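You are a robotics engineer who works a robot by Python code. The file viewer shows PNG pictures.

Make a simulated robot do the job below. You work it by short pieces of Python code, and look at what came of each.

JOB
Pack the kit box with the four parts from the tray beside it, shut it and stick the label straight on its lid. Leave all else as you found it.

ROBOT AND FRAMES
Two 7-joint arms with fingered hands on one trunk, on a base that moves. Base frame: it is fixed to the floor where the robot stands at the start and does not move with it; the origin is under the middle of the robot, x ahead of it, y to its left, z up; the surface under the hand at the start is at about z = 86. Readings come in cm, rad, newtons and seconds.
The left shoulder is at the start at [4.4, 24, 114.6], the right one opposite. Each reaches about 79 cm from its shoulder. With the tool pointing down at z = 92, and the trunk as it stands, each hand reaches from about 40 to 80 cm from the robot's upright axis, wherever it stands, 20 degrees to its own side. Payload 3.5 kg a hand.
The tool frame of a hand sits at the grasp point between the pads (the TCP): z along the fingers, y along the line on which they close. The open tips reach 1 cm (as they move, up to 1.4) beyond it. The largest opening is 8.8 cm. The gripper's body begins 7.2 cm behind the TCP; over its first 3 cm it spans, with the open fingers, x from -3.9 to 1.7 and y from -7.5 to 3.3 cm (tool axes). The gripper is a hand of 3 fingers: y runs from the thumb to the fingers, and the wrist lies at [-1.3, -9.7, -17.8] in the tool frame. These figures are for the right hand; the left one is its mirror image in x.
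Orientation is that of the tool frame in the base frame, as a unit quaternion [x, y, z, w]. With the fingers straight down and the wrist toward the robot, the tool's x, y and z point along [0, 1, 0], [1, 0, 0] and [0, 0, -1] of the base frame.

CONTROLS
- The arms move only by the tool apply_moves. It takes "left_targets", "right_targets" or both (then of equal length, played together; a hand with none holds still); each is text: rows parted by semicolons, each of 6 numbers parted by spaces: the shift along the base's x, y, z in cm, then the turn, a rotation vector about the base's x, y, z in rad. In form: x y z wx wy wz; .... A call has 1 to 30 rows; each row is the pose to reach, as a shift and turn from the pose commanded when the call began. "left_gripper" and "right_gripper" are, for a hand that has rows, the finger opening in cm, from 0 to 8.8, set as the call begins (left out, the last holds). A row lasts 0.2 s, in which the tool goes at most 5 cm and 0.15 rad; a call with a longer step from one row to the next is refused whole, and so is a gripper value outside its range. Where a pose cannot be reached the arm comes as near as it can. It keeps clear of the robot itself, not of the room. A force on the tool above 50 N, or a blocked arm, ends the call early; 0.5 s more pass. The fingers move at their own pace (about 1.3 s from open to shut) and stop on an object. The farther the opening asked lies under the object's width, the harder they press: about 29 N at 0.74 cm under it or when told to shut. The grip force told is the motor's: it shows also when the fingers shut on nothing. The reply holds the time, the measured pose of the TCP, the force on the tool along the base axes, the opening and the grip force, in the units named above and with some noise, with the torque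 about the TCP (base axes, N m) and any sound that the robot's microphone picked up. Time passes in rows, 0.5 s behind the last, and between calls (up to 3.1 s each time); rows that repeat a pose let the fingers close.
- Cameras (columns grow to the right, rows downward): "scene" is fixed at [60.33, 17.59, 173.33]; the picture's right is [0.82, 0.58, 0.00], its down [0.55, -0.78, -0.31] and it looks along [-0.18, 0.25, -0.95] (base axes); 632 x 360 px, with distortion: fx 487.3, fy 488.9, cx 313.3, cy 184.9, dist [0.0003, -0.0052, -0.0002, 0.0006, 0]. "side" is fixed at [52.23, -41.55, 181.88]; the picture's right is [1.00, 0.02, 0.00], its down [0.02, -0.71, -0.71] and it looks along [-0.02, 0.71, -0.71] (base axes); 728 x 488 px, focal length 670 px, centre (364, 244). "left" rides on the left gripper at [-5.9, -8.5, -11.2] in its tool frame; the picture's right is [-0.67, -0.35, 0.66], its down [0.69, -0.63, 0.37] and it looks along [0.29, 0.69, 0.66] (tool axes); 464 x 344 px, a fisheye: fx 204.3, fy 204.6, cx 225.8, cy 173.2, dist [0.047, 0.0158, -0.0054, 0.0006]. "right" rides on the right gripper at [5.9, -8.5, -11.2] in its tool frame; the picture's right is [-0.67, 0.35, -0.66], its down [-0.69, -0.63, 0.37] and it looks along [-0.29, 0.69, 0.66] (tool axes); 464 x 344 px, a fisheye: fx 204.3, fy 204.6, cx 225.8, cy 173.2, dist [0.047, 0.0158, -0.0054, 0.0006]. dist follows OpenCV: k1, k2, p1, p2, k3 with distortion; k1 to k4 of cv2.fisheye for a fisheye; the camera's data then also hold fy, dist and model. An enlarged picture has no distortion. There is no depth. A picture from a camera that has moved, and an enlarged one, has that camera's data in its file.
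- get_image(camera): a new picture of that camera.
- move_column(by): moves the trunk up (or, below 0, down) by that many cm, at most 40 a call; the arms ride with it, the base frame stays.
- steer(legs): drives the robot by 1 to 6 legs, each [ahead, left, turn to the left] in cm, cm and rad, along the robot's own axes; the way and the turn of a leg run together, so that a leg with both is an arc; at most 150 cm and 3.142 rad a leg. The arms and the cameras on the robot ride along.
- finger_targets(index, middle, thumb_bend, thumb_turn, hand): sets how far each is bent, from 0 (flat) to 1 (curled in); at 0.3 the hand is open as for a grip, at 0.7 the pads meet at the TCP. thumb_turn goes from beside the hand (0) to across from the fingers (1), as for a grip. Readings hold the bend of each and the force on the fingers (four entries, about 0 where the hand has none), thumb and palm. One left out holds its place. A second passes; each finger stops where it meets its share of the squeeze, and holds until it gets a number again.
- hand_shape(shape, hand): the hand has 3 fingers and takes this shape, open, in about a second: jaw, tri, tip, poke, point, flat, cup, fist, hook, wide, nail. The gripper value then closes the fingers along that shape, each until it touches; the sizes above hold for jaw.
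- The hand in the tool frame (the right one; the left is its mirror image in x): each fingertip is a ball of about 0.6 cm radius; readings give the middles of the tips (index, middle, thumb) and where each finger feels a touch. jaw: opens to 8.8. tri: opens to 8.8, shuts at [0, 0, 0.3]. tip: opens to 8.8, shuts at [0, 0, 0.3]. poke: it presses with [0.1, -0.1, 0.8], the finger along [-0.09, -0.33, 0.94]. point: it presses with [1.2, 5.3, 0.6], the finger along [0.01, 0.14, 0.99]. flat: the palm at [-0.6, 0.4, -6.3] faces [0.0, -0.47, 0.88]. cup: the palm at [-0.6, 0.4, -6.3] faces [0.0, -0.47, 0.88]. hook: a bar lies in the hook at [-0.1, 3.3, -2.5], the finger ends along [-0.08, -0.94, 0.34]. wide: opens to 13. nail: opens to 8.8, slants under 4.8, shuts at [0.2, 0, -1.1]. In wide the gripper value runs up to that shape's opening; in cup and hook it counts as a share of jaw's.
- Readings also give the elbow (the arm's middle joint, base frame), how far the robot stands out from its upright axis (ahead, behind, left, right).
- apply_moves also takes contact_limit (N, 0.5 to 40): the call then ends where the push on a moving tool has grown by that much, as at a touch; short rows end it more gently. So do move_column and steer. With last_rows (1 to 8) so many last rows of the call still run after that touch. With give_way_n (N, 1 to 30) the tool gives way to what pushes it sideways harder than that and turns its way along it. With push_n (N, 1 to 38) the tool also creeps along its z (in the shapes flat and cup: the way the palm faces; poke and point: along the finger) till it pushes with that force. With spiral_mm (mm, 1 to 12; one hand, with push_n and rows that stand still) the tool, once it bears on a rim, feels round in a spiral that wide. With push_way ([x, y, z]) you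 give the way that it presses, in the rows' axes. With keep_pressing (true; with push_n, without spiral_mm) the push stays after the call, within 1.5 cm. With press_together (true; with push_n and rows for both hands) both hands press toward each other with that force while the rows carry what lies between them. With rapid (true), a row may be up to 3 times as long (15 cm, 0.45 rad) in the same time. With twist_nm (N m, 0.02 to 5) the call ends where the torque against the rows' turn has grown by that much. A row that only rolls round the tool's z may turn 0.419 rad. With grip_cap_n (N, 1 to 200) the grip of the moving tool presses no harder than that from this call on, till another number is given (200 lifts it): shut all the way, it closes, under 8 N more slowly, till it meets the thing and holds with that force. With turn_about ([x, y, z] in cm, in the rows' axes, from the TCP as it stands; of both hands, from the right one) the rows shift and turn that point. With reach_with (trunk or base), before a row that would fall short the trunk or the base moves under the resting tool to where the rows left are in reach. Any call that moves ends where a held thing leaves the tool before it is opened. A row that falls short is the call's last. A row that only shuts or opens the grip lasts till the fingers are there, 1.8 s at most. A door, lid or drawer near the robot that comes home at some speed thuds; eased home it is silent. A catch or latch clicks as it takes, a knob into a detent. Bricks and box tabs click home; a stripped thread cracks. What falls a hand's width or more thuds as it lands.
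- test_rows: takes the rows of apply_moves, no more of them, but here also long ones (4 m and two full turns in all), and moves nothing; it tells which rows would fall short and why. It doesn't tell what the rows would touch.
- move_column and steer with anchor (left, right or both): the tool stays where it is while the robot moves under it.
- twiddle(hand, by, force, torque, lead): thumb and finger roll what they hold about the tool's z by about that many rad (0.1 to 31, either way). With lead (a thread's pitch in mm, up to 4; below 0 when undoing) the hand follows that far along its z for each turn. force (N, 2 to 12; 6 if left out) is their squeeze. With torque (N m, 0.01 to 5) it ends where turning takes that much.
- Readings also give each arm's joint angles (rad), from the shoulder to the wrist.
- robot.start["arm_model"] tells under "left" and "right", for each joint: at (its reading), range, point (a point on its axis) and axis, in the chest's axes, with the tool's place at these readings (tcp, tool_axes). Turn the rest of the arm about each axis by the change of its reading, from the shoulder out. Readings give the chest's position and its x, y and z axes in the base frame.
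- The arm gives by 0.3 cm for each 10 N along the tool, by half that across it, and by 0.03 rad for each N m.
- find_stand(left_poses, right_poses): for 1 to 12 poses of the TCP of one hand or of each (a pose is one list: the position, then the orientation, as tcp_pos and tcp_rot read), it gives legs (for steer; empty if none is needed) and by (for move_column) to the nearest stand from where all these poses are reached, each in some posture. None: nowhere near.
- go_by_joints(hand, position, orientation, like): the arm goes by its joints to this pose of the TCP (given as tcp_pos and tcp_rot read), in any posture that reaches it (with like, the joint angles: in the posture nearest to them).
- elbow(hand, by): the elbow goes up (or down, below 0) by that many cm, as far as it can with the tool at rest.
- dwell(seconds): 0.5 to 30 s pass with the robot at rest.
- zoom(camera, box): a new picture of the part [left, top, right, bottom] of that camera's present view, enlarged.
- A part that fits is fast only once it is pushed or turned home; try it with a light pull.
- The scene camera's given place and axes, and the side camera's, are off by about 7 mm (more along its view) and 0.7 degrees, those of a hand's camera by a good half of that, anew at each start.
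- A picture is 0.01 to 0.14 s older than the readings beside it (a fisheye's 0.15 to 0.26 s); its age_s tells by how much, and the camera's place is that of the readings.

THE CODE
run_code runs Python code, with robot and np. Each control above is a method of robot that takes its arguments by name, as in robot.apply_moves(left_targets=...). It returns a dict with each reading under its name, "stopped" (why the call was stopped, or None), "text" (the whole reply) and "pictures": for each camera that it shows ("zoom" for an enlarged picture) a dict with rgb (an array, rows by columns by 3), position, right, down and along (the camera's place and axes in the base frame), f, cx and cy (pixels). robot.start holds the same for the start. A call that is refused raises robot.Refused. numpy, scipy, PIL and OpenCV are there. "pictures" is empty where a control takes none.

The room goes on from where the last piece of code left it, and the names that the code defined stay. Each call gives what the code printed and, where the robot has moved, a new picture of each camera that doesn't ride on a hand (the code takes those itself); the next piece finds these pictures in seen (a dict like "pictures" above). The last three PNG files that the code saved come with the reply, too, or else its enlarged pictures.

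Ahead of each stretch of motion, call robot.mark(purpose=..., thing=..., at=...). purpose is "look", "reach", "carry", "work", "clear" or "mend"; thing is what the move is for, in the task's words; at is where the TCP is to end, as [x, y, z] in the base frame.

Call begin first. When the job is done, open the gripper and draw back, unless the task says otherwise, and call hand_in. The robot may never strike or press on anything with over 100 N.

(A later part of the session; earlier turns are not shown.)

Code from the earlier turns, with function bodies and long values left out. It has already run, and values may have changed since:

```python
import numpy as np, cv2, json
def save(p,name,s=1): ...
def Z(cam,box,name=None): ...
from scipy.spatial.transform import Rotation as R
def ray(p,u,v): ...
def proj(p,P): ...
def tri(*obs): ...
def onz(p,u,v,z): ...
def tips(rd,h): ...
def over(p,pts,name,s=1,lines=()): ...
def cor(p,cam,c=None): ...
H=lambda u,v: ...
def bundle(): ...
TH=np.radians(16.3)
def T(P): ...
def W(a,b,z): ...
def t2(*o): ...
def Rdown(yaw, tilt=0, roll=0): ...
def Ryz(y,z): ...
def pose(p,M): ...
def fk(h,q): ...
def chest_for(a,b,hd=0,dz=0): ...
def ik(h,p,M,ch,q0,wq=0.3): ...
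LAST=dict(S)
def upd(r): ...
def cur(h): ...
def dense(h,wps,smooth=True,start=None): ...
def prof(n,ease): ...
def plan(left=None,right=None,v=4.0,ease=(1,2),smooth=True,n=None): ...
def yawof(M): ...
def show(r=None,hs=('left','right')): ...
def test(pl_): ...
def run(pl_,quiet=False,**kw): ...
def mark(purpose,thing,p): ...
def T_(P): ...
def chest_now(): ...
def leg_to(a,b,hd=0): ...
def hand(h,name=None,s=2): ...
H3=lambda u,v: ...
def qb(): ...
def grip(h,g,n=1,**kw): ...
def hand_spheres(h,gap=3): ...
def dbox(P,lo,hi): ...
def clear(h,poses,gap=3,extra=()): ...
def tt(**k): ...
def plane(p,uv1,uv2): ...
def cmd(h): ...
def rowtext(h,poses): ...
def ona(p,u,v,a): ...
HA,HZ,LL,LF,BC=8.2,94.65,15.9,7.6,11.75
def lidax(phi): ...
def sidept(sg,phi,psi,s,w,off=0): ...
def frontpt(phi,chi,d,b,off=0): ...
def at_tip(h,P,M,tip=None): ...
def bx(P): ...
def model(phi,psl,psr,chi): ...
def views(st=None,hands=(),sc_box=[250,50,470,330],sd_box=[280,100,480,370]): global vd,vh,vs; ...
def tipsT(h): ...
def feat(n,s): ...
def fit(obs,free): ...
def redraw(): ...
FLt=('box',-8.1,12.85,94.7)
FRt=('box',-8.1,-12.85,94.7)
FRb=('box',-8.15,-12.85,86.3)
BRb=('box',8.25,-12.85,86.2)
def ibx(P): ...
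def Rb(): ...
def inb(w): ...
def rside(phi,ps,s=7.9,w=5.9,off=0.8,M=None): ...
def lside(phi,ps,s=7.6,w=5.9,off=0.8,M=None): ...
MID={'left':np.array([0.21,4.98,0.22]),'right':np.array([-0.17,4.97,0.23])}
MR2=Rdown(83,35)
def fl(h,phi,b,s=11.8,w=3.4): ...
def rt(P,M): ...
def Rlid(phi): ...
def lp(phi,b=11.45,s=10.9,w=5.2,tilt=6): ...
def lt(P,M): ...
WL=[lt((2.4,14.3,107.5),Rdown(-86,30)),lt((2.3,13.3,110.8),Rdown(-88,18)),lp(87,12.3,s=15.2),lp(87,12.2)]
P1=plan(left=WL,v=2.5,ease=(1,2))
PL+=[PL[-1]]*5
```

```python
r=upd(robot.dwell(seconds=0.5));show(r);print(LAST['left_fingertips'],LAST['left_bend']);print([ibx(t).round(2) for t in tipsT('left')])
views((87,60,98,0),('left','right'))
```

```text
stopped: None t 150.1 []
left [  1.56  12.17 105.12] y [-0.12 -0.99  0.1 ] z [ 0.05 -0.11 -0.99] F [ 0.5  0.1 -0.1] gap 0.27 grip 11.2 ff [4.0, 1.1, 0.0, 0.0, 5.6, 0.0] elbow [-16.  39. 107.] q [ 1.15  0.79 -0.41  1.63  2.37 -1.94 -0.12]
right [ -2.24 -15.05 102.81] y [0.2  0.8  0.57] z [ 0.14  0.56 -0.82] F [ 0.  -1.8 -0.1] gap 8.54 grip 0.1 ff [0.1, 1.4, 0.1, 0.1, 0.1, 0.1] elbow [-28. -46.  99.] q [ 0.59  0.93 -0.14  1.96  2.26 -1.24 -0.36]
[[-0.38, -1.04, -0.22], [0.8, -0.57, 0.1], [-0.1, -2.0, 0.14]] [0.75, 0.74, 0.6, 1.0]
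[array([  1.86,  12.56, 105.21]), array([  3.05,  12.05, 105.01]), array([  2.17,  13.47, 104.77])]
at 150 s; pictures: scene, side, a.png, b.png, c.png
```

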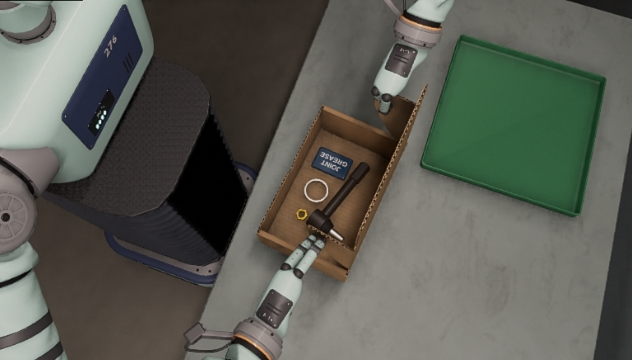

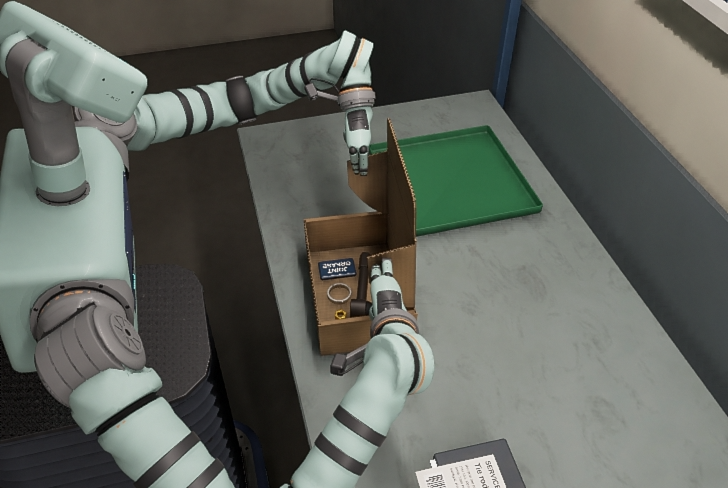

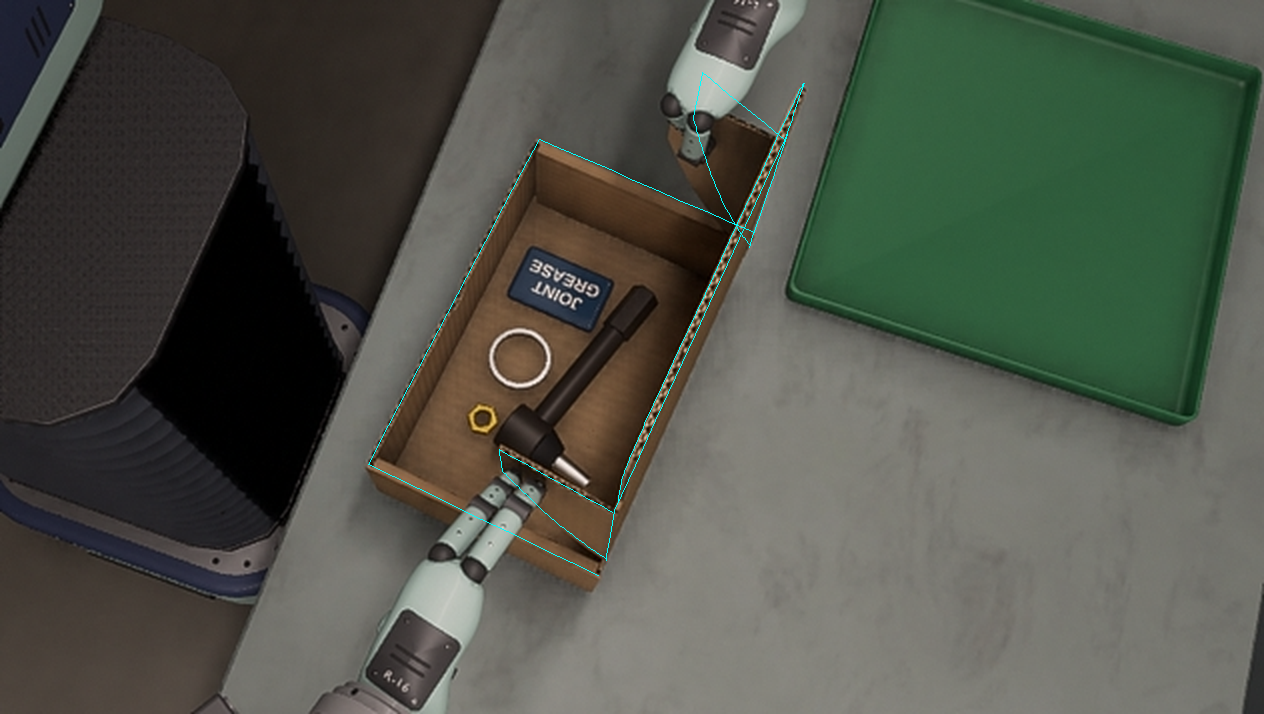

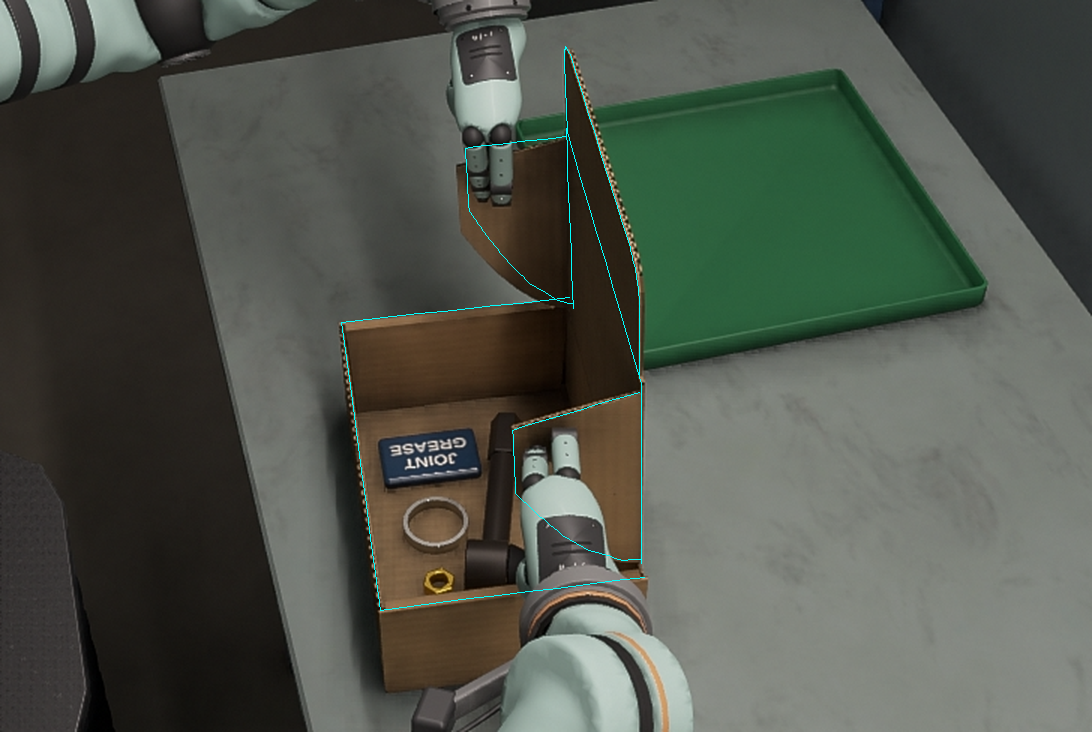

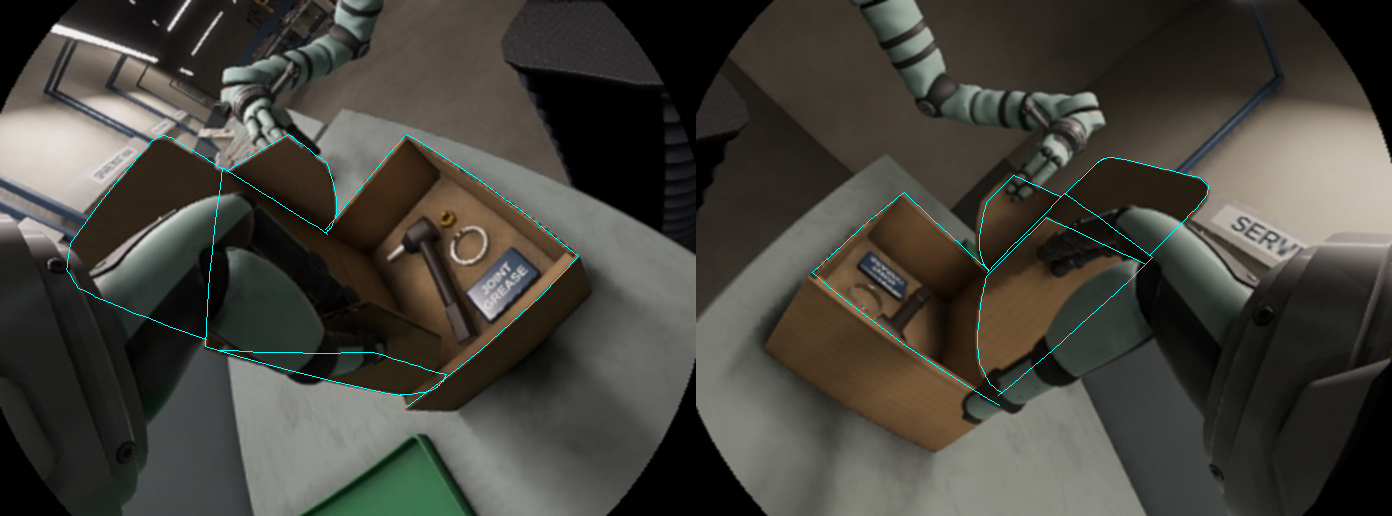

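```python
r=upd(robot.apply_moves(left_targets='; '.join(['0 0 0 0 0 0']*2)));show(r,('left',));print(LAST['left_fingertips'])
ft=np.array(LAST['left_fingertips']);PIN=(ft[2]+(ft[0]+ft[1])/2)/2;print('pinch',PIN,ibx(cur('left')[0]+cur('left')[1]@PIN))
pp=ibx(cur('left')[0]+cur('left')[1]@PIN);es,en=lidax(87);s0=(pp-[HA,0,HZ])@es;w0=(pp-[HA,0,HZ])@en;print(s0,w0)
def lp(phi,b=11.3,tilt=6):
    P=sidept(1,phi,90,s0,w0);P[1]=b;M=Rlid(phi)@Rdown(-90,tilt)
    return inb((P-M@PIN,M))
if LAST['left_finger forces'][4]>4:
    phs=[86.5,85,82,78,74,70,68]
    r=run({'left':[lp(ph) for ph in phs],'right':[fl('right',ph,11.75,s=11.2,w=w) for ph,w in zip(phs,np.linspace(5.1,4.4,7))]})
print([ibx(t).round(2) for t in tipsT('left')],[ibx(t).round(2) for t in tipsT('right')])
views((68,94,98,0),('left','right'))
```

```text
stopped: None t 150.9 []
left [  1.56  12.17 105.13] y [-0.12 -0.99  0.1 ] z [ 0.05 -0.11 -0.99] F [ 0.3  0.8 -0.4] gap 0.21 grip 11.4 ff [3.9, 1.4, 0.0, 0.1, 5.9, 0.0] elbow [-16.  39. 107.] q [ 1.15  0.79 -0.41  1.63  2.37 -1.94 -0.12]
[[-0.38, -1.04, -0.22], [0.8, -0.57, 0.1], [0.03, -2.08, 0.28]]
pinch [ 0.12   -1.4425  0.11  ] [  2.38290732  12.92572397 104.87924151]
10.519665796294055 5.273763418158877
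stopped: None t 152.9 []
left [ -1.49  11.01 102.85] y [-0.15 -0.98  0.09] z [ 0.36 -0.14 -0.92] F [0.6 1.4 3.3] gap 0.23 grip 15.9 ff [8.5, 0.2, 0.0, 0.1, 10.3, 0.1] elbow [-20.  40. 101.] q [ 0.9   0.74 -0.26  2.02  2.02 -1.8  -0.2 ]
right [ -4.41 -14.84 100.88] y [0.2  0.8  0.57] z [ 0.14  0.56 -0.82] F [-1.4 -1.6  0.7] gap 8.49 grip 0.0 ff [0.0, 1.7, 0.1, 0.0, 0.0, 0.1] elbow [-30. -47.  98.] q [ 0.49  0.92 -0.12  2.04  2.22 -1.21 -0.39]
[array([ -1.04,  11.07, 102.82]), array([6.0000e-02, 1.0820e+01, 1.0325e+02]), array([ -0.57,  12.06, 102.44])] [array([ -0.58, -11.84, 103.49]), array([  0.83, -11.91, 103.54]), array([ -1.14, -20.1 ,  97.94])]
at 153 s; pictures: scene, side, a.png, b.png, c.png
```

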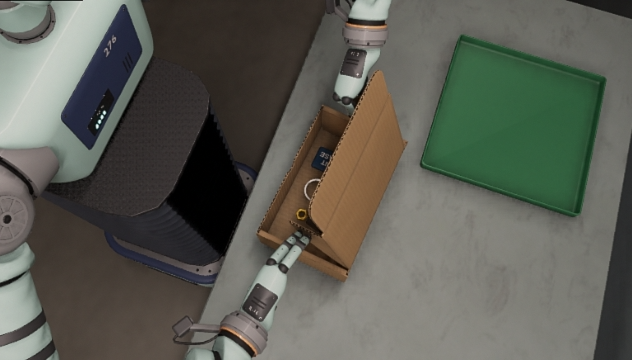

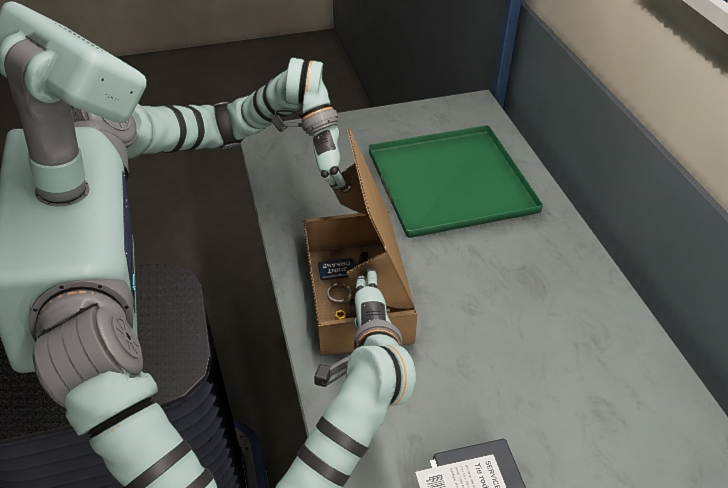

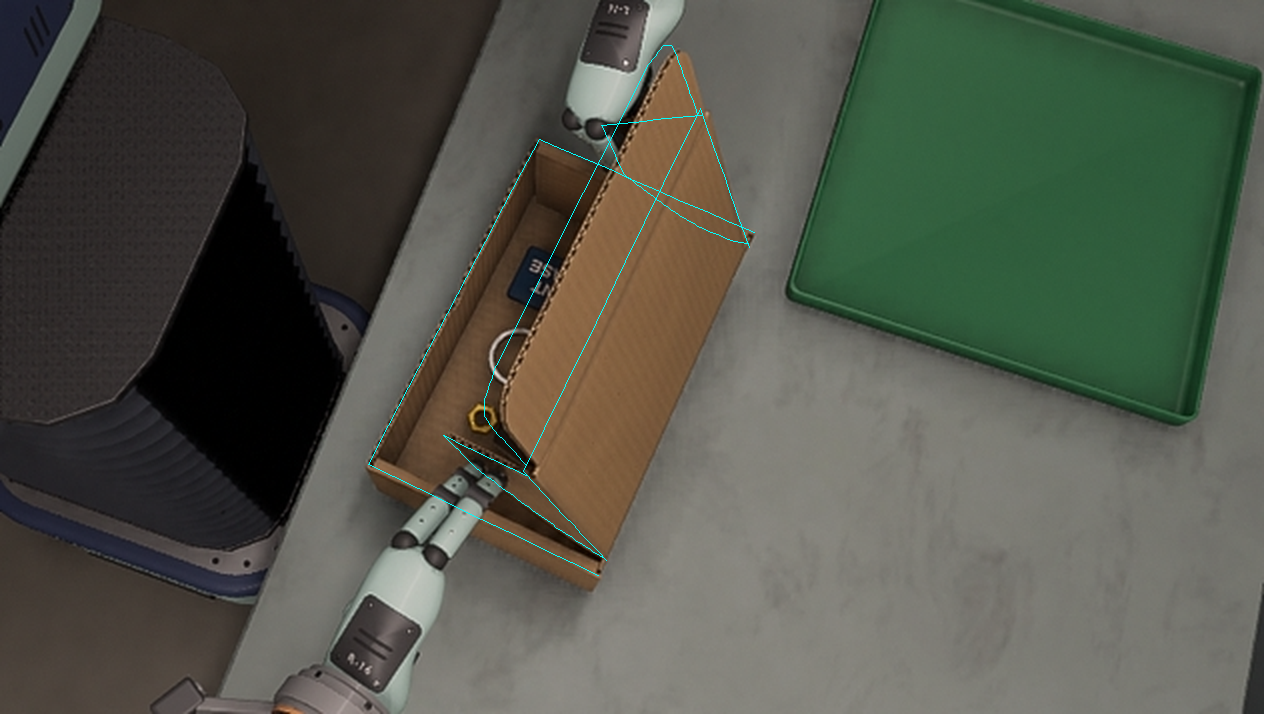

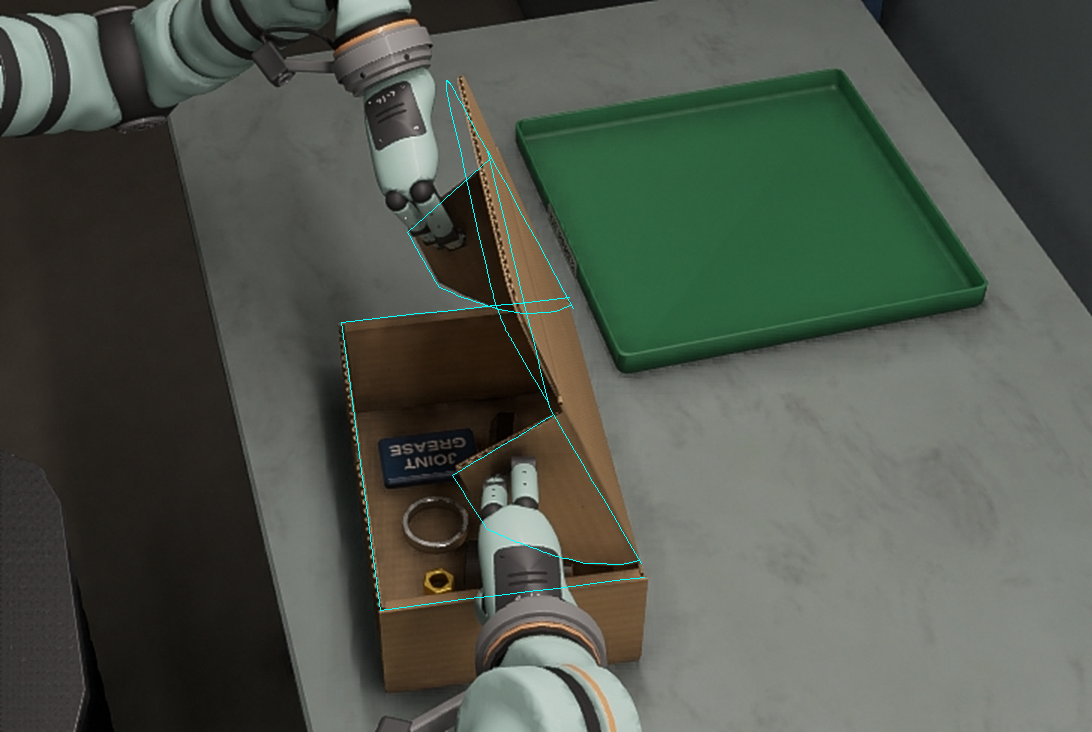

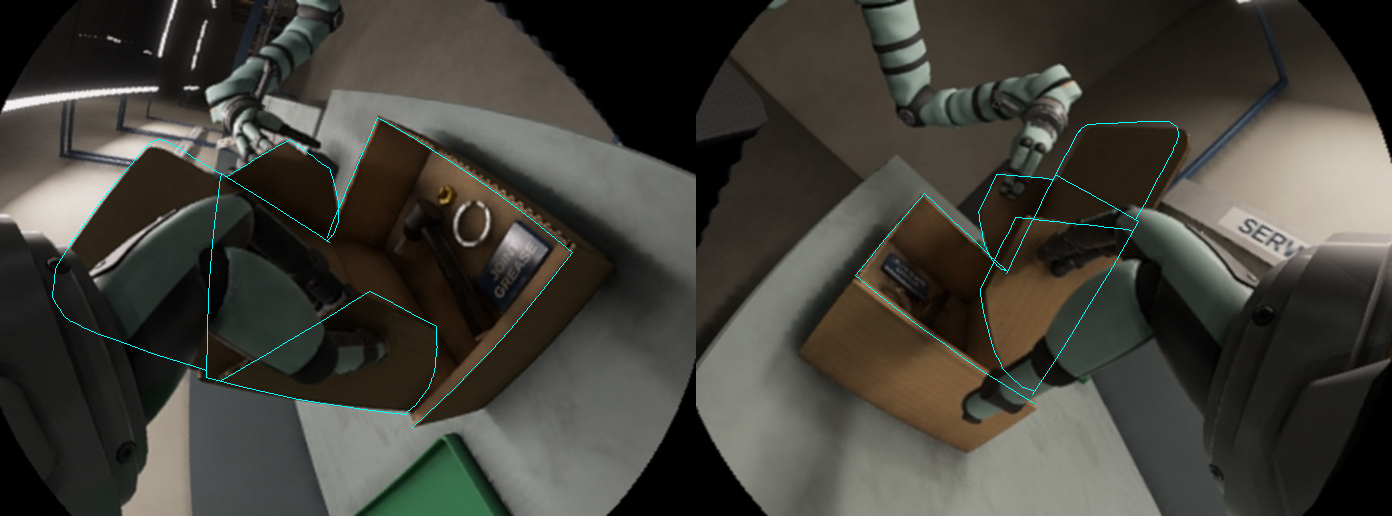

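```python
phs=[66,62,57,52,47,43,40.5,39.5]
P1={'left':[lp(ph,b=11.3) for ph in phs],'right':[fl('right',ph,11.75,s=11.2,w=w) for ph,w in zip(phs,np.linspace(4.4,4.0,8))]}
r=run(P1,contact_limit=8)
print([ibx(t).round(2) for t in tipsT('left')],[ibx(t).round(2) for t in tipsT('right')])
views((41,94,98,0),('left','right'))
```

```text
stopped: None t 155.9 []
left [-4.49 11.37 97.5 ] y [-0.19 -0.98  0.07] z [ 0.75 -0.19 -0.63] F [-1.   2.   2.8] gap 0.2 grip 16.2 ff [10.4, 0.1, 0.0, 0.0, 11.8, 0.0] elbow [-31.  37.  89.] q [ 0.41  0.48 -0.1   2.37  1.49 -1.6  -0.73]
right [ -7.43 -14.52  95.99] y [0.18 0.79 0.58] z [ 0.14  0.56 -0.81] F [-0.3 -1.1 -0.9] gap 8.51 grip 0.0 ff [0.1, 1.9, 0.0, 0.0, 0.1, 0.1] elbow [-34. -46.  96.] q [ 0.33  0.87 -0.12  2.1   2.16 -1.18 -0.49]
[array([-4.  , 11.13, 97.4 ]), array([-3.24, 10.84, 98.19]), array([-3.34, 12.16, 97.18])] [array([ -3.67, -11.89,  98.63]), array([ -2.26, -11.94,  98.69]), array([ -4.12, -20.1 ,  93.02])]
at 156 s; pictures: scene, side, a.png, b.png, c.png
```

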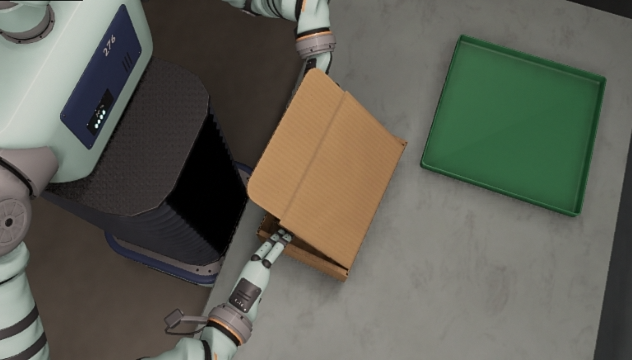

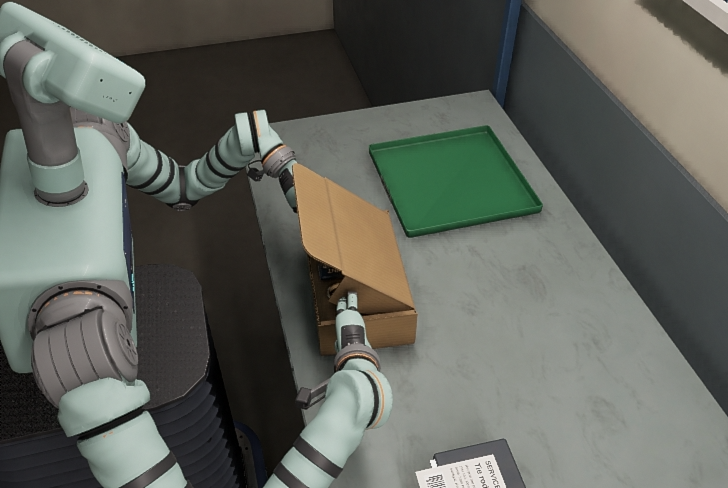

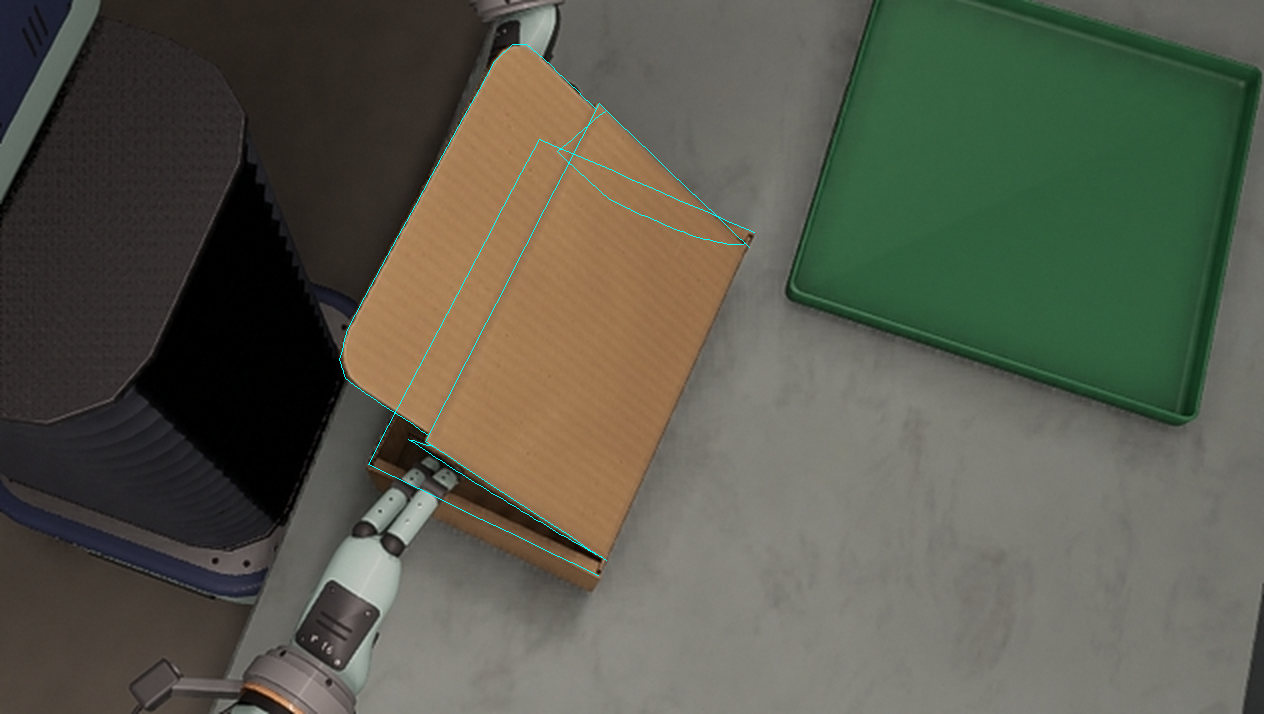

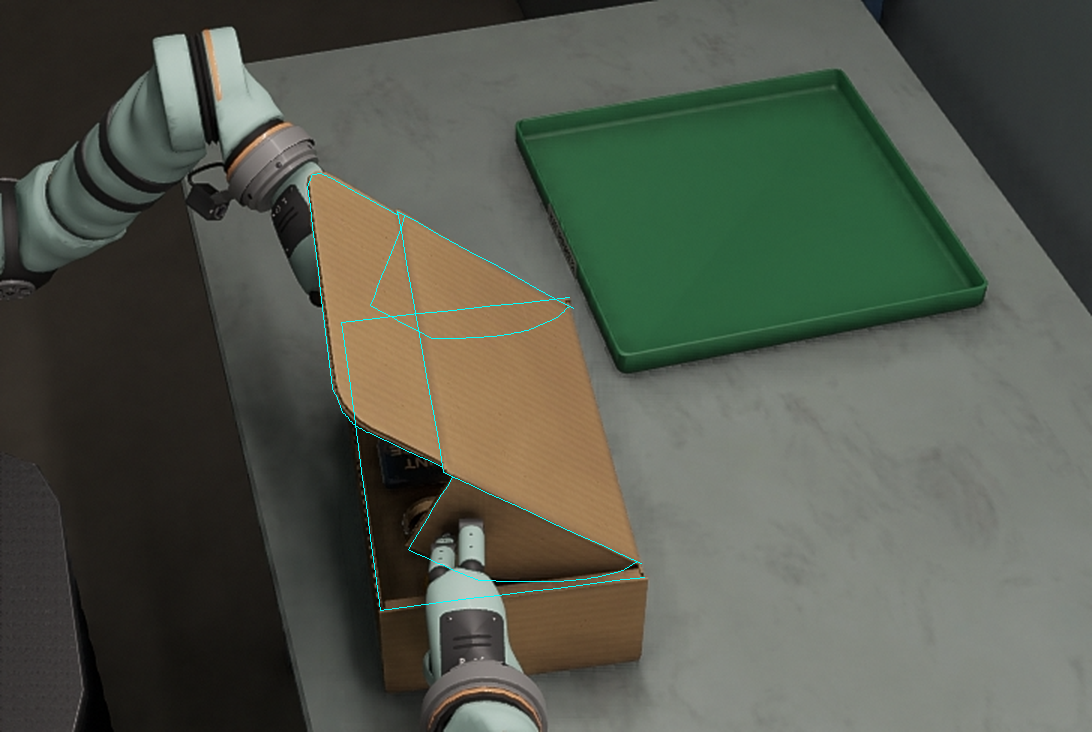

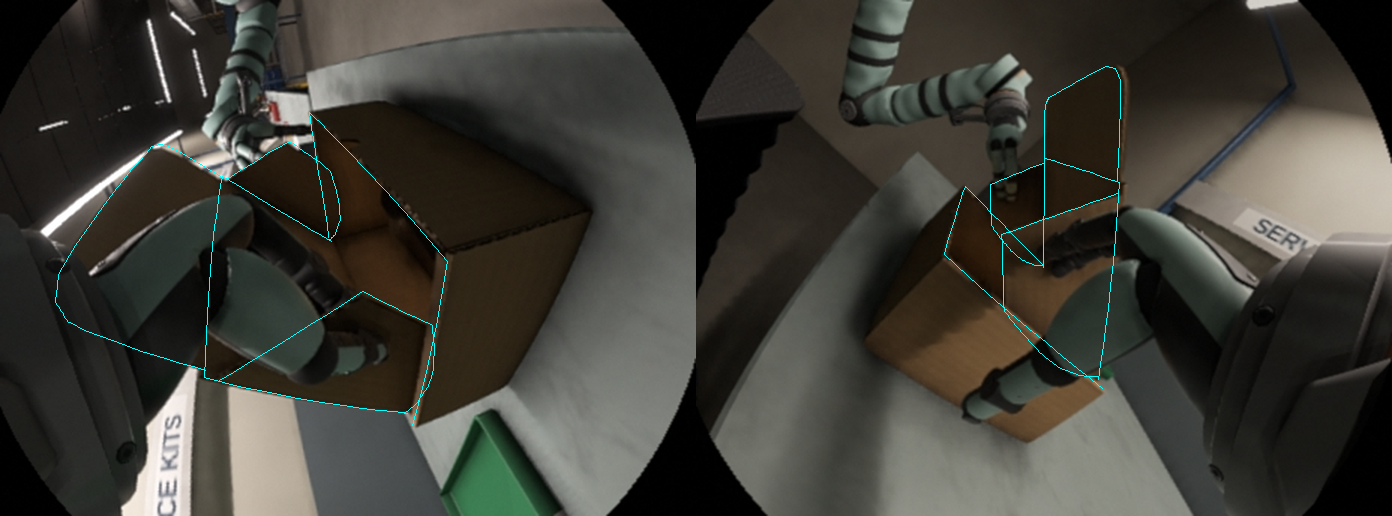

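```python
fit([(vs,2,(753,232),('box',8.15,12.85,94.7)),(vs,2,(367,465),FRt),(vs,2,(591,590),BRb),(vs,2,(599,104),('L',15.9,0)),(vs,2,(428,443),('R',15.9,0)),
(vd,1.5,(380,610),FRt),(vd,1.5,(386,691),FRb),(vd,1.5,(640,660),BRb),(vd,1.5,(445,469),('R',15.9,0)),(vd,1.5,(402,209),('L',15.9,0))],['da','db','yaw','phi'])
RTIPS=np.array([[0.54,4.9,0.17],[-0.87,5.05,0.3]])
def rf(phi,chi,d,b,M,off=0.7):
    P0=frontpt(phi,chi,0,0);eo=frontpt(phi,chi,0,0,1)-P0;ed=frontpt(phi,chi,1,0)-P0
    t=RTIPS@M.T;k=(t@eo).argmin();mid=t.mean(0)
    wgt=np.clip(0.5+(t[1]@eo-t[0]@eo)/0.8,0,1);c=t[0]*wgt+t[1]*(1-wgt)
    p=P0+ed*(d-c@ed)+eo*(off-t[k]@eo)+np.array([0,b-mid[1],0])
    return inb((p,M))
def panels(phi,psl,psr,chi):
    pts={}
    pts['front']=np.array([frontpt(phi,chi,d,b) for d in np.linspace(0,7.6,20) for b in np.linspace(-11.35,11.35,50)])
    es,en=lidax(phi);pts['lid']=np.array([[HA,b,HZ]+s*es for s in np.linspace(0,15.9,32) for b in np.linspace(-11.75,11.75,48)])
    for n,sg,ps in(('L',1,psl),('R',-1,psr)):
        pts[n]=np.array([sidept(sg,phi,ps,s,w) for w in np.linspace(0,7.35,16) for s in np.linspace(np.interp(w,[0,1.2,3.2,4.7,6.4,7.4],[.4,.45,1.5,3,5.4,7.1]),15.2-0.356*w,28)])
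    return pts
def clear2(h,poses,states,gap=8.8,skip=(),sph=None):
    P,rr=hand_spheres(h,gap) if sph is None else sph
    keep=[i for i in range(len(P)) if i not in skip];out={}
    for j,((p,M),st) in enumerate(zip(poses,states)):
        Q=np.array([ibx(q) for q in p+P@M.T])
        D={n:np.linalg.norm(Q[:,None]-X_[None],axis=2).min(1)-rr-.15 for n,X_ in panels(*st).items()}
        D['box']=dbox(Q,(-8.2,-12.9,86),(8.2,12.9,94.7))-rr;D['table']=Q[:,2]-86.2-rr
        for n,d in D.items():
            i=keep[int(d[keep].argmin())]
            if n not in out or d[i]<out[n][0]: out[n]=(round(float(d[i]),1),j,i)
    print(out)
YF=52;BF=1.5
WR=[rt((-3.6,-15.5,100),MR2),rt((-5.5,-15.5,108.5),Rdown(66,20)),rt((-7,-9,112.5),Rdown(YF,10)),rf(41,0,5.9,BF,Rdown(YF,10),2.5),rf(41,0,5.9,BF,Rdown(YF,10),0.75)]
P1=plan(right=WR,v=3.5,ease=(1,3));clear2('right',P1['right'],[(41,92,92,0)]*40)
sts=[(40,c) for c in(10,25,40,55,70,85,95)]+[(36,104),(31,109),(25,109),(20,108)]
def tiltf(phi,chi): return np.interp(chi-phi,[-41,55,88],[10,40,45])
PF=[rf(ph,c,np.interp(c-ph,[-41,55,88],[5.9,5.6,4.4]),BF,Rdown(YF,tiltf(ph,c))) for ph,c in sts]
clear2('right',PF,[(ph,90,90,c) for ph,c in sts],skip=(0,1))
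for w in PF[-3:]: print([ibx(w[0]+w[1]@t).round(2) for t in RTIPS])
test({'right':P1['right']+PF})
```

```text
{'da': -2.01, 'db': 1.01, 'yaw': -6.39, 'phi': 41.96, 'psl': 101.57, 'psr': 101.27, 'chi': -3.12} res [0.5, 0.2, 0.4, -0.2, -0.1, 0.5, 1.1, -0.5, -0.2, -0.6, -0.0, 0.1, 0.1, 0.7, -0.6, -0.0, 1.0, 0.6, -1.8, -0.1]
{'front': (-0.1, 12, 0), 'lid': (3.0, 0, 4), 'L': (10.9, 11, 0), 'R': (1.0, 0, 0), 'box': (3.6, 0, 0), 'table': (6.4, 0, 2)}
{'front': (1.0, 10, 4), 'lid': (1.5, 10, 4), 'L': (11.4, 10, 3), 'R': (6.4, 10, 9), 'box': (3.0, 10, 4), 'table': (1.8, 10, 2)}
[array([-8.34,  1.86, 98.32]), array([-7.1 ,  1.14, 98.33])]
[array([-8.61,  1.86, 96.91]), array([-7.38,  1.14, 96.92])]
[array([-8.83,  1.86, 95.7 ]), array([-7.59,  1.14, 95.72])]
{'right': 24} right hand would fall short: row 15, 16, 17, 18, 19, 20, 21, 22, 23, 24 (row 15: joint 4 at its end (1 is at the shoulder); short by 1.3 cm and 0.052 rad; another posture of the arm reaches the last pose; with reach_with the robot looks for a place from which the rows are in reach)
right fingertips at the last pose, as now bent (base frame): [[40.2, 40.5, 95.7], [41.5, 40.0, 95.7], [37.2, 33.9, 88.7]]
at 156 s; pictures: scene, side
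```

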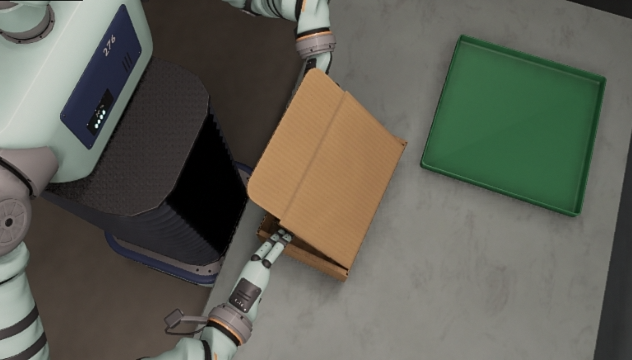

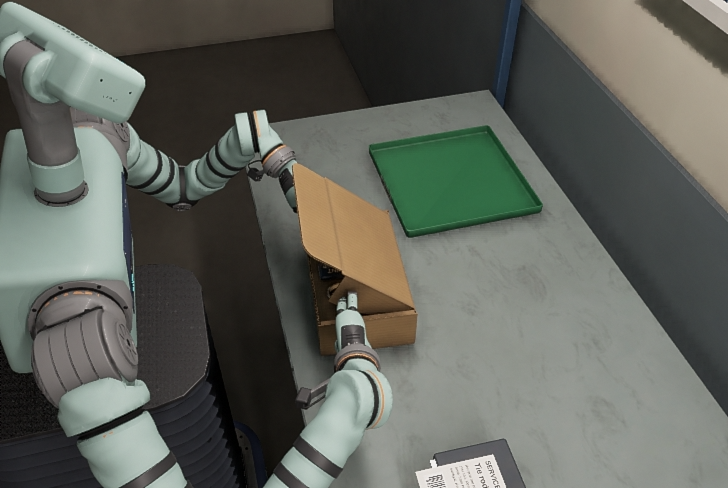

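```python
FT=np.array([0.3,8.9,-1.6])
Lposes=[cur('left'),inb(at_tip('left',(-6,9.7,95.4),Rdown(-85,31),FT)),inb(at_tip('left',(-6,16,95.4),Rdown(-85,31),FT)),inb(at_tip('left',(1,2,102),Rdown(-80,10),FT)),inb(at_tip('left',(5,-3,95.6),Rdown(-80,15),FT)),inb(at_tip('left',(-6,-3,95.6),Rdown(-80,15),FT))]
Rposes=[cur('right'),WR[-1]]+PF[::3]+[PF[-1],(np.array([-3.2,-42.5,93.75]),Rdown(-2,62)),inb(((-5,0,98),Rdown(0,55))),inb(((-5,0,96),Rdown(0,62)))]
for st in((-56,-2),(-58,-3)):
    print(st);ch=chest_for(*st)
    for h,PS in(('left',Lposes),('right',Rposes)):
        q=np.array(LAST[h+'_joint angles'])
        for p,M in PS:
            q,e,pts=ik(h,np.array(p),M,ch,q);print(h,np.round(p,0),round(e,2),q.round(2),'elb',pts[3].round(0),'wr',pts[5].round(0))
```

```text
(-56, -2)
left [-4. 11. 98.] 0.0 [ 0.53  0.48 -0.04  2.08  1.57 -1.57 -0.93] elb [-35.  34.  91.] wr [-15.  24. 109.]
left [-7. 18. 89.] 0.0 [ 0.61  0.66 -0.09  1.41  2.46 -1.88 -0.69] elb [-34.  38.  95.] wr [ -5.  36. 100.]
left [-6. 24. 89.] 0.0 [ 0.64  0.75 -0.07  1.23  2.61 -2.03 -0.74] elb [-33.  40.  97.] wr [ -5.  42. 100.]
left [-2. 11. 99.] 0.0 [ 1.01  0.67 -0.31  1.46  2.18 -1.88 -0.22] elb [-25.  35. 102.] wr [ -1.  24. 115.]
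left [ 2.  6. 92.] 0.0 [ 1.    0.45 -0.31  1.2   1.98 -1.72 -0.49] elb [-24.  29.  99.] wr [  2.  20. 106.]
left [-9.  7. 92.] 0.0 [ 0.71  0.6  -0.31  1.79  1.97 -1.67 -0.24] elb [-31.  35.  95.] wr [ -9.  21. 106.]
right [ -7. -15.  96.] 0.0 [ 0.58  0.75 -0.24  1.82  2.13 -1.23 -0.52] elb [-35. -45.  95.] wr [-10. -33. 105.]
right [-13.  -0. 109.] 0.0 [ 1.36  0.63 -0.68  2.13  1.6  -1.85  1.34] elb [-20. -35. 110.] wr [-20. -10. 125.]
right [-13.   0. 107.] 0.0 [ 1.28  0.62 -0.68  2.22  1.49 -1.82  1.35] elb [-21. -35. 108.] wr [-22. -11. 122.]
right [-15.   1. 102.] 0.0 [ 0.96  0.6  -0.76  2.41  0.94 -1.57  1.24] elb [-25. -37.  99.] wr [-26. -12. 113.]
right [-13.   1.  98.] 0.0 [ 0.73  0.63 -0.83  2.33  0.42 -1.07  1.05] elb [-31. -40.  95.] wr [-25. -14. 105.]
right [-13.   1.  94.] 0.0 [ 0.59  0.61 -0.86  2.23  0.16 -0.81  1.  ] elb [-35. -40.  92.] wr [-25. -14. 100.]
right [-13.   1.  92.] 0.0 [ 0.55  0.6  -0.87  2.21  0.1  -0.76  0.98] elb [-36. -40.  91.] wr [-25. -14.  98.]
right [ -3. -42.  94.] 0.0 [-0.02  0.57  0.17  1.94 -0.18 -0.14  0.83] elb [-52. -43.  89.] wr [-23. -43.  94.]
right [-7.  2. 98.] 0.0 [ 0.23 -0.35 -0.7   1.87 -1.07 -1.07  1.13] elb [-47. -14.  87.] wr [-27.   3. 100.]
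right [-7.  2. 96.] 0.0 [ 0.24 -0.24 -0.75  1.79 -1.25 -1.05  1.4 ] elb [-46. -17.  86.] wr [-27.   3.  96.]
(-58, -3)
left [-4. 11. 98.] 0.0 [ 0.57  0.48 -0.02  1.99  1.6  -1.57 -0.99] elb [-36.  33.  91.] wr [-15.  24. 109.]
left [-7. 18. 89.] 0.0 [ 0.68  0.66 -0.09  1.28  2.48 -1.94 -0.71] elb [-34.  36.  96.] wr [ -5.  36. 100.]
left [-6. 24. 89.] 0.0 [ 0.72  0.74 -0.08  1.08  2.63 -2.1  -0.76] elb [-33.  38.  98.] wr [ -5.  42. 100.]
left [-2. 11. 99.] 0.0 [ 1.05  0.65 -0.3   1.34  2.19 -1.92 -0.28] elb [-26.  33. 103.] wr [ -1.  24. 115.]
left [ 2.  6. 92.] 0.0 [ 1.06  0.44 -0.3   1.06  2.   -1.74 -0.57] elb [-25.  27. 101.] wr [  2.  20. 106.]
left [-9.  7. 92.] 0.0 [ 0.75  0.6  -0.3   1.7   2.01 -1.69 -0.29] elb [-32.  34.  96.] wr [ -9.  21. 106.]
right [ -7. -15.  96.] 0.0 [ 0.64  0.71 -0.26  1.74  2.12 -1.25 -0.53] elb [-35. -44.  96.] wr [-10. -33. 105.]
right [-13.  -0. 109.] 0.0 [ 1.36  0.58 -0.67  2.04  1.57 -1.84  1.27] elb [-22. -34. 110.] wr [-20. -10. 125.]
right [-13.   0. 107.] 0.0 [ 1.28  0.58 -0.67  2.13  1.46 -1.8   1.27] elb [-22. -35. 107.] wr [-22. -11. 122.]
right [-15.   1. 102.] 0.0 [ 0.97  0.56 -0.74  2.32  0.93 -1.54  1.17] elb [-27. -37.  99.] wr [-26. -12. 113.]
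right [-13.   1.  98.] 0.0 [ 0.74  0.58 -0.8   2.25  0.45 -1.04  0.98] elb [-32. -39.  94.] wr [-25. -14. 105.]
right [-13.   1.  94.] 0.0 [ 0.61  0.55 -0.83  2.15  0.21 -0.78  0.92] elb [-36. -39.  91.] wr [-25. -14. 100.]
right [-13.   1.  92.] 0.0 [ 0.57  0.54 -0.84  2.13  0.15 -0.73  0.9 ] elb [-37. -39.  91.] wr [-25. -14.  98.]
right [ -3. -42.  94.] 0.0 [ 0.05  0.54  0.15  1.9  -0.13 -0.16  0.76] elb [-52. -43.  88.] wr [-23. -43.  94.]
right [-7.  2. 98.] 0.0 [ 0.32 -0.35 -0.66  1.79 -1.04 -1.1   1.18] elb [-46. -15.  87.] wr [-27.   3. 100.]
right [-7.  2. 96.] 0.0 [ 0.33 -0.25 -0.72  1.71 -1.22 -1.08  1.44] elb [-46. -17.  86.] wr [-27.   3.  96.]
at 156 s; pictures: none, as the robot has not moved
```

```python
mark('reach','front flap of the kit box lid',WR[-1][0])
r=upd(robot.steer(legs=[[-9.5,-1.5,0]],anchor='both'));show(r);x,y,h=LAST['robot x, y, heading'];print(T([x,y,0]),np.degrees(h-TH))
print([ibx(t).round(2) for t in tipsT('left')],[ibx(t).round(2) for t in tipsT('right')])
views((42,94,98,0),('right',))
```

```text
stopped: None t 158.5 []
left [-4.51 11.13 97.36] y [-0.19 -0.98  0.07] z [ 0.75 -0.19 -0.63] F [-0.2  1.9  2. ] gap 0.2 grip 15.9 ff [10.0, 0.0, 0.0, 0.1, 11.7, 0.1] elbow [-36.  34.  91.] q [ 0.59  0.47 -0.07  2.    1.55 -1.55 -0.94]
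right [ -7.52 -14.65  96.09] y [0.18 0.8  0.58] z [ 0.14  0.56 -0.82] F [-0.8 -2.2 -0.8] gap 8.51 grip 0.1 ff [0.1, 2.2, 0.0, 0.0, 0.1, 0.1] elbow [-36. -44.  96.] q [ 0.63  0.76 -0.24  1.73  2.19 -1.26 -0.56]
[-57.79  -1.61   0.  ] -0.14259017731078721
[array([-3.93, 10.9 , 97.26]), array([-3.17, 10.6 , 98.04]), array([-3.34, 11.97, 97.  ])] [array([ -3.73, -12.02,  98.72]), array([ -2.31, -12.08,  98.78]), array([ -4.19, -20.25,  93.13])]
at 159 s; pictures: scene, side, a.png, b.png, c.png
```

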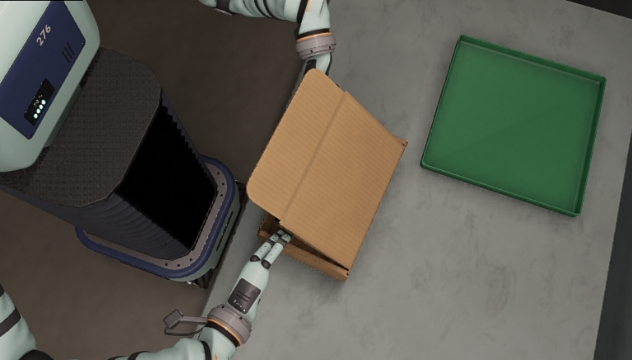

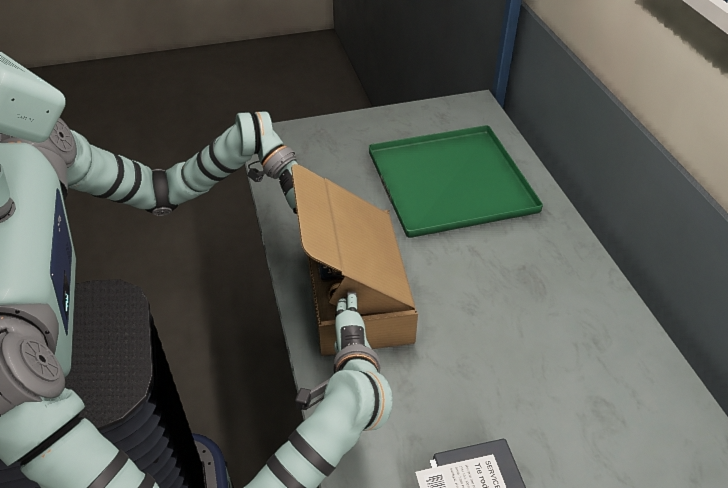

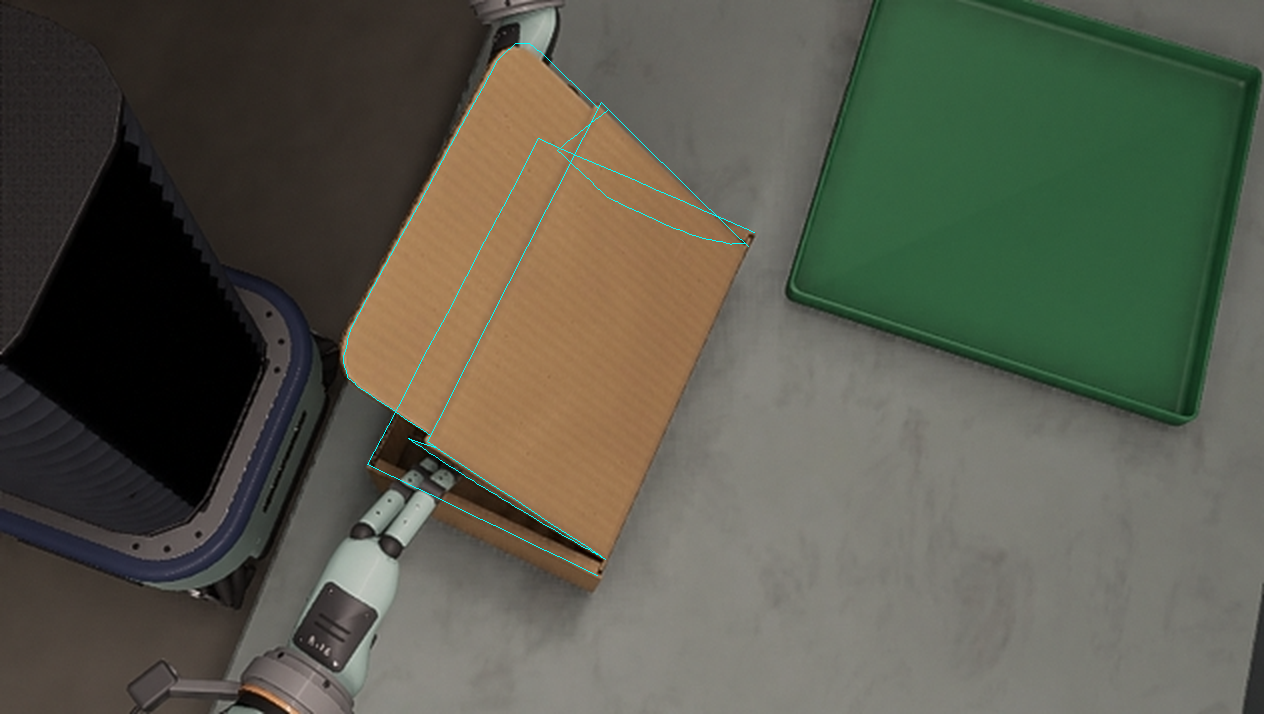

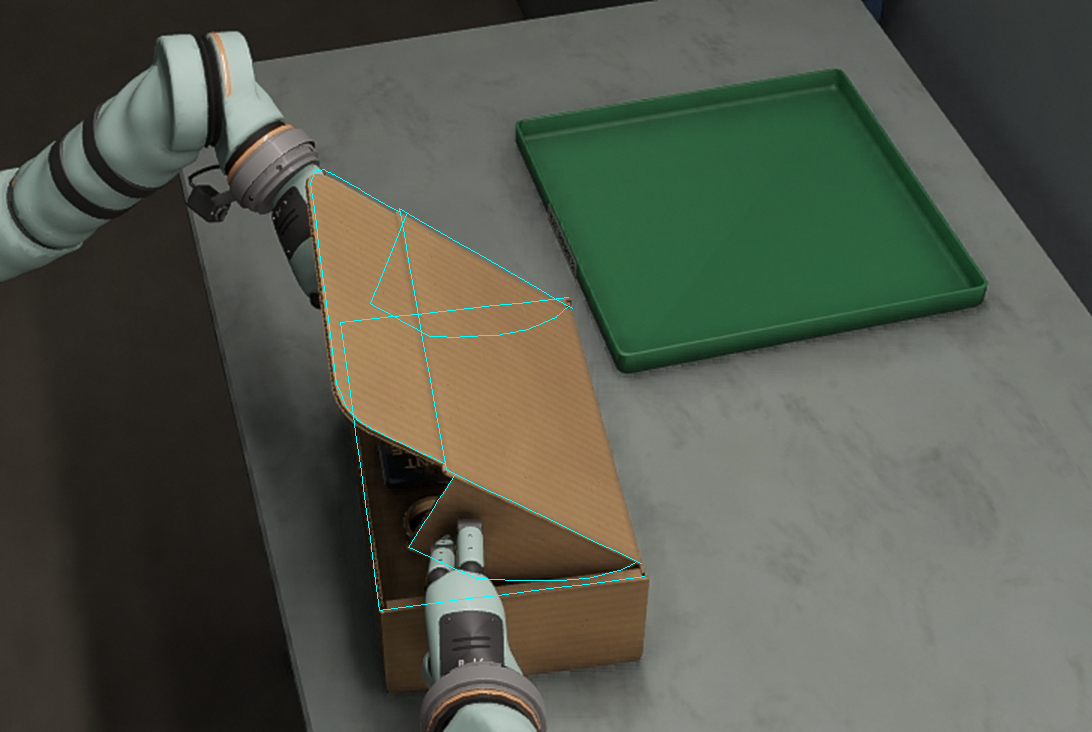

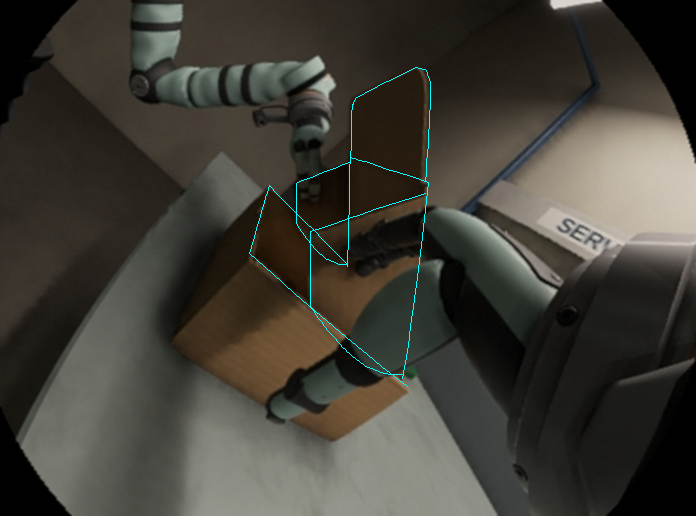

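```python
WR=[rt((-3.6,-15.5,100),MR2),rt((-5.5,-15.5,108.5),Rdown(66,20)),rt((-7,-9,112.5),Rdown(YF,10)),rf(41.5,0,5.9,BF,Rdown(YF,10),2.5),rf(41.5,0,5.9,BF,Rdown(YF,10),0.9)]
P1=plan(right=WR,v=3.5,ease=(1,3))
t=test({'right':P1['right']+PF})
if 'every row' in t['text']:
    pL,MLc=cmd('left');n=len(P1['right'])
    P1['left']=[(pL+Rb()@np.array([0,0.45*min(1,(i+1)/2),0]),MLc) for i in range(n)]
    r=run(P1)
    print([ibx(t).round(2) for t in tipsT('left')],[ibx(t).round(2) for t in tipsT('right')])
    views((41.5,90,88,0),('left','right'))
```

```text
{'right': 24} every row is in reach
right fingertips at the last pose, as now bent (base frame): [[40.1, 40.5, 95.7], [41.4, 40.0, 95.7], [37.2, 34.0, 88.7]]
stopped: None t 161.6 []
right [-12.34  -0.28 109.14] y [0.69 0.7  0.17] z [ 0.12  0.12 -0.98] F [0.3 0.5 0.6] gap 8.5 grip 0.0 ff [0.0, 0.0, 0.0, 0.0, 0.0, 0.1] elbow [-23. -37. 116.] q [ 1.51  0.82 -0.86  2.08  1.6  -1.54  1.23]
left [-4.34 11.78 97.52] y [-0.19 -0.98  0.07] z [ 0.75 -0.19 -0.63] F [ 0.9 -2.2  2.3] gap 0.18 grip 15.2 ff [11.4, 0.6, 0.0, 0.0, 9.8, 0.0] elbow [-36.  34.  92.] q [ 0.59  0.48 -0.06  2.    1.57 -1.55 -0.95]
[array([-3.87, 11.57, 97.26]), array([-2.94, 11.24, 98.07]), array([-3.18, 12.54, 97.23])] [array([ -7.49,   1.69, 109.77]), array([ -6.31,   0.92, 109.77]), array([-13.18,  -6.35, 108.21])]
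at 162 s; pictures: scene, side, a.png, b.png, c.png
```

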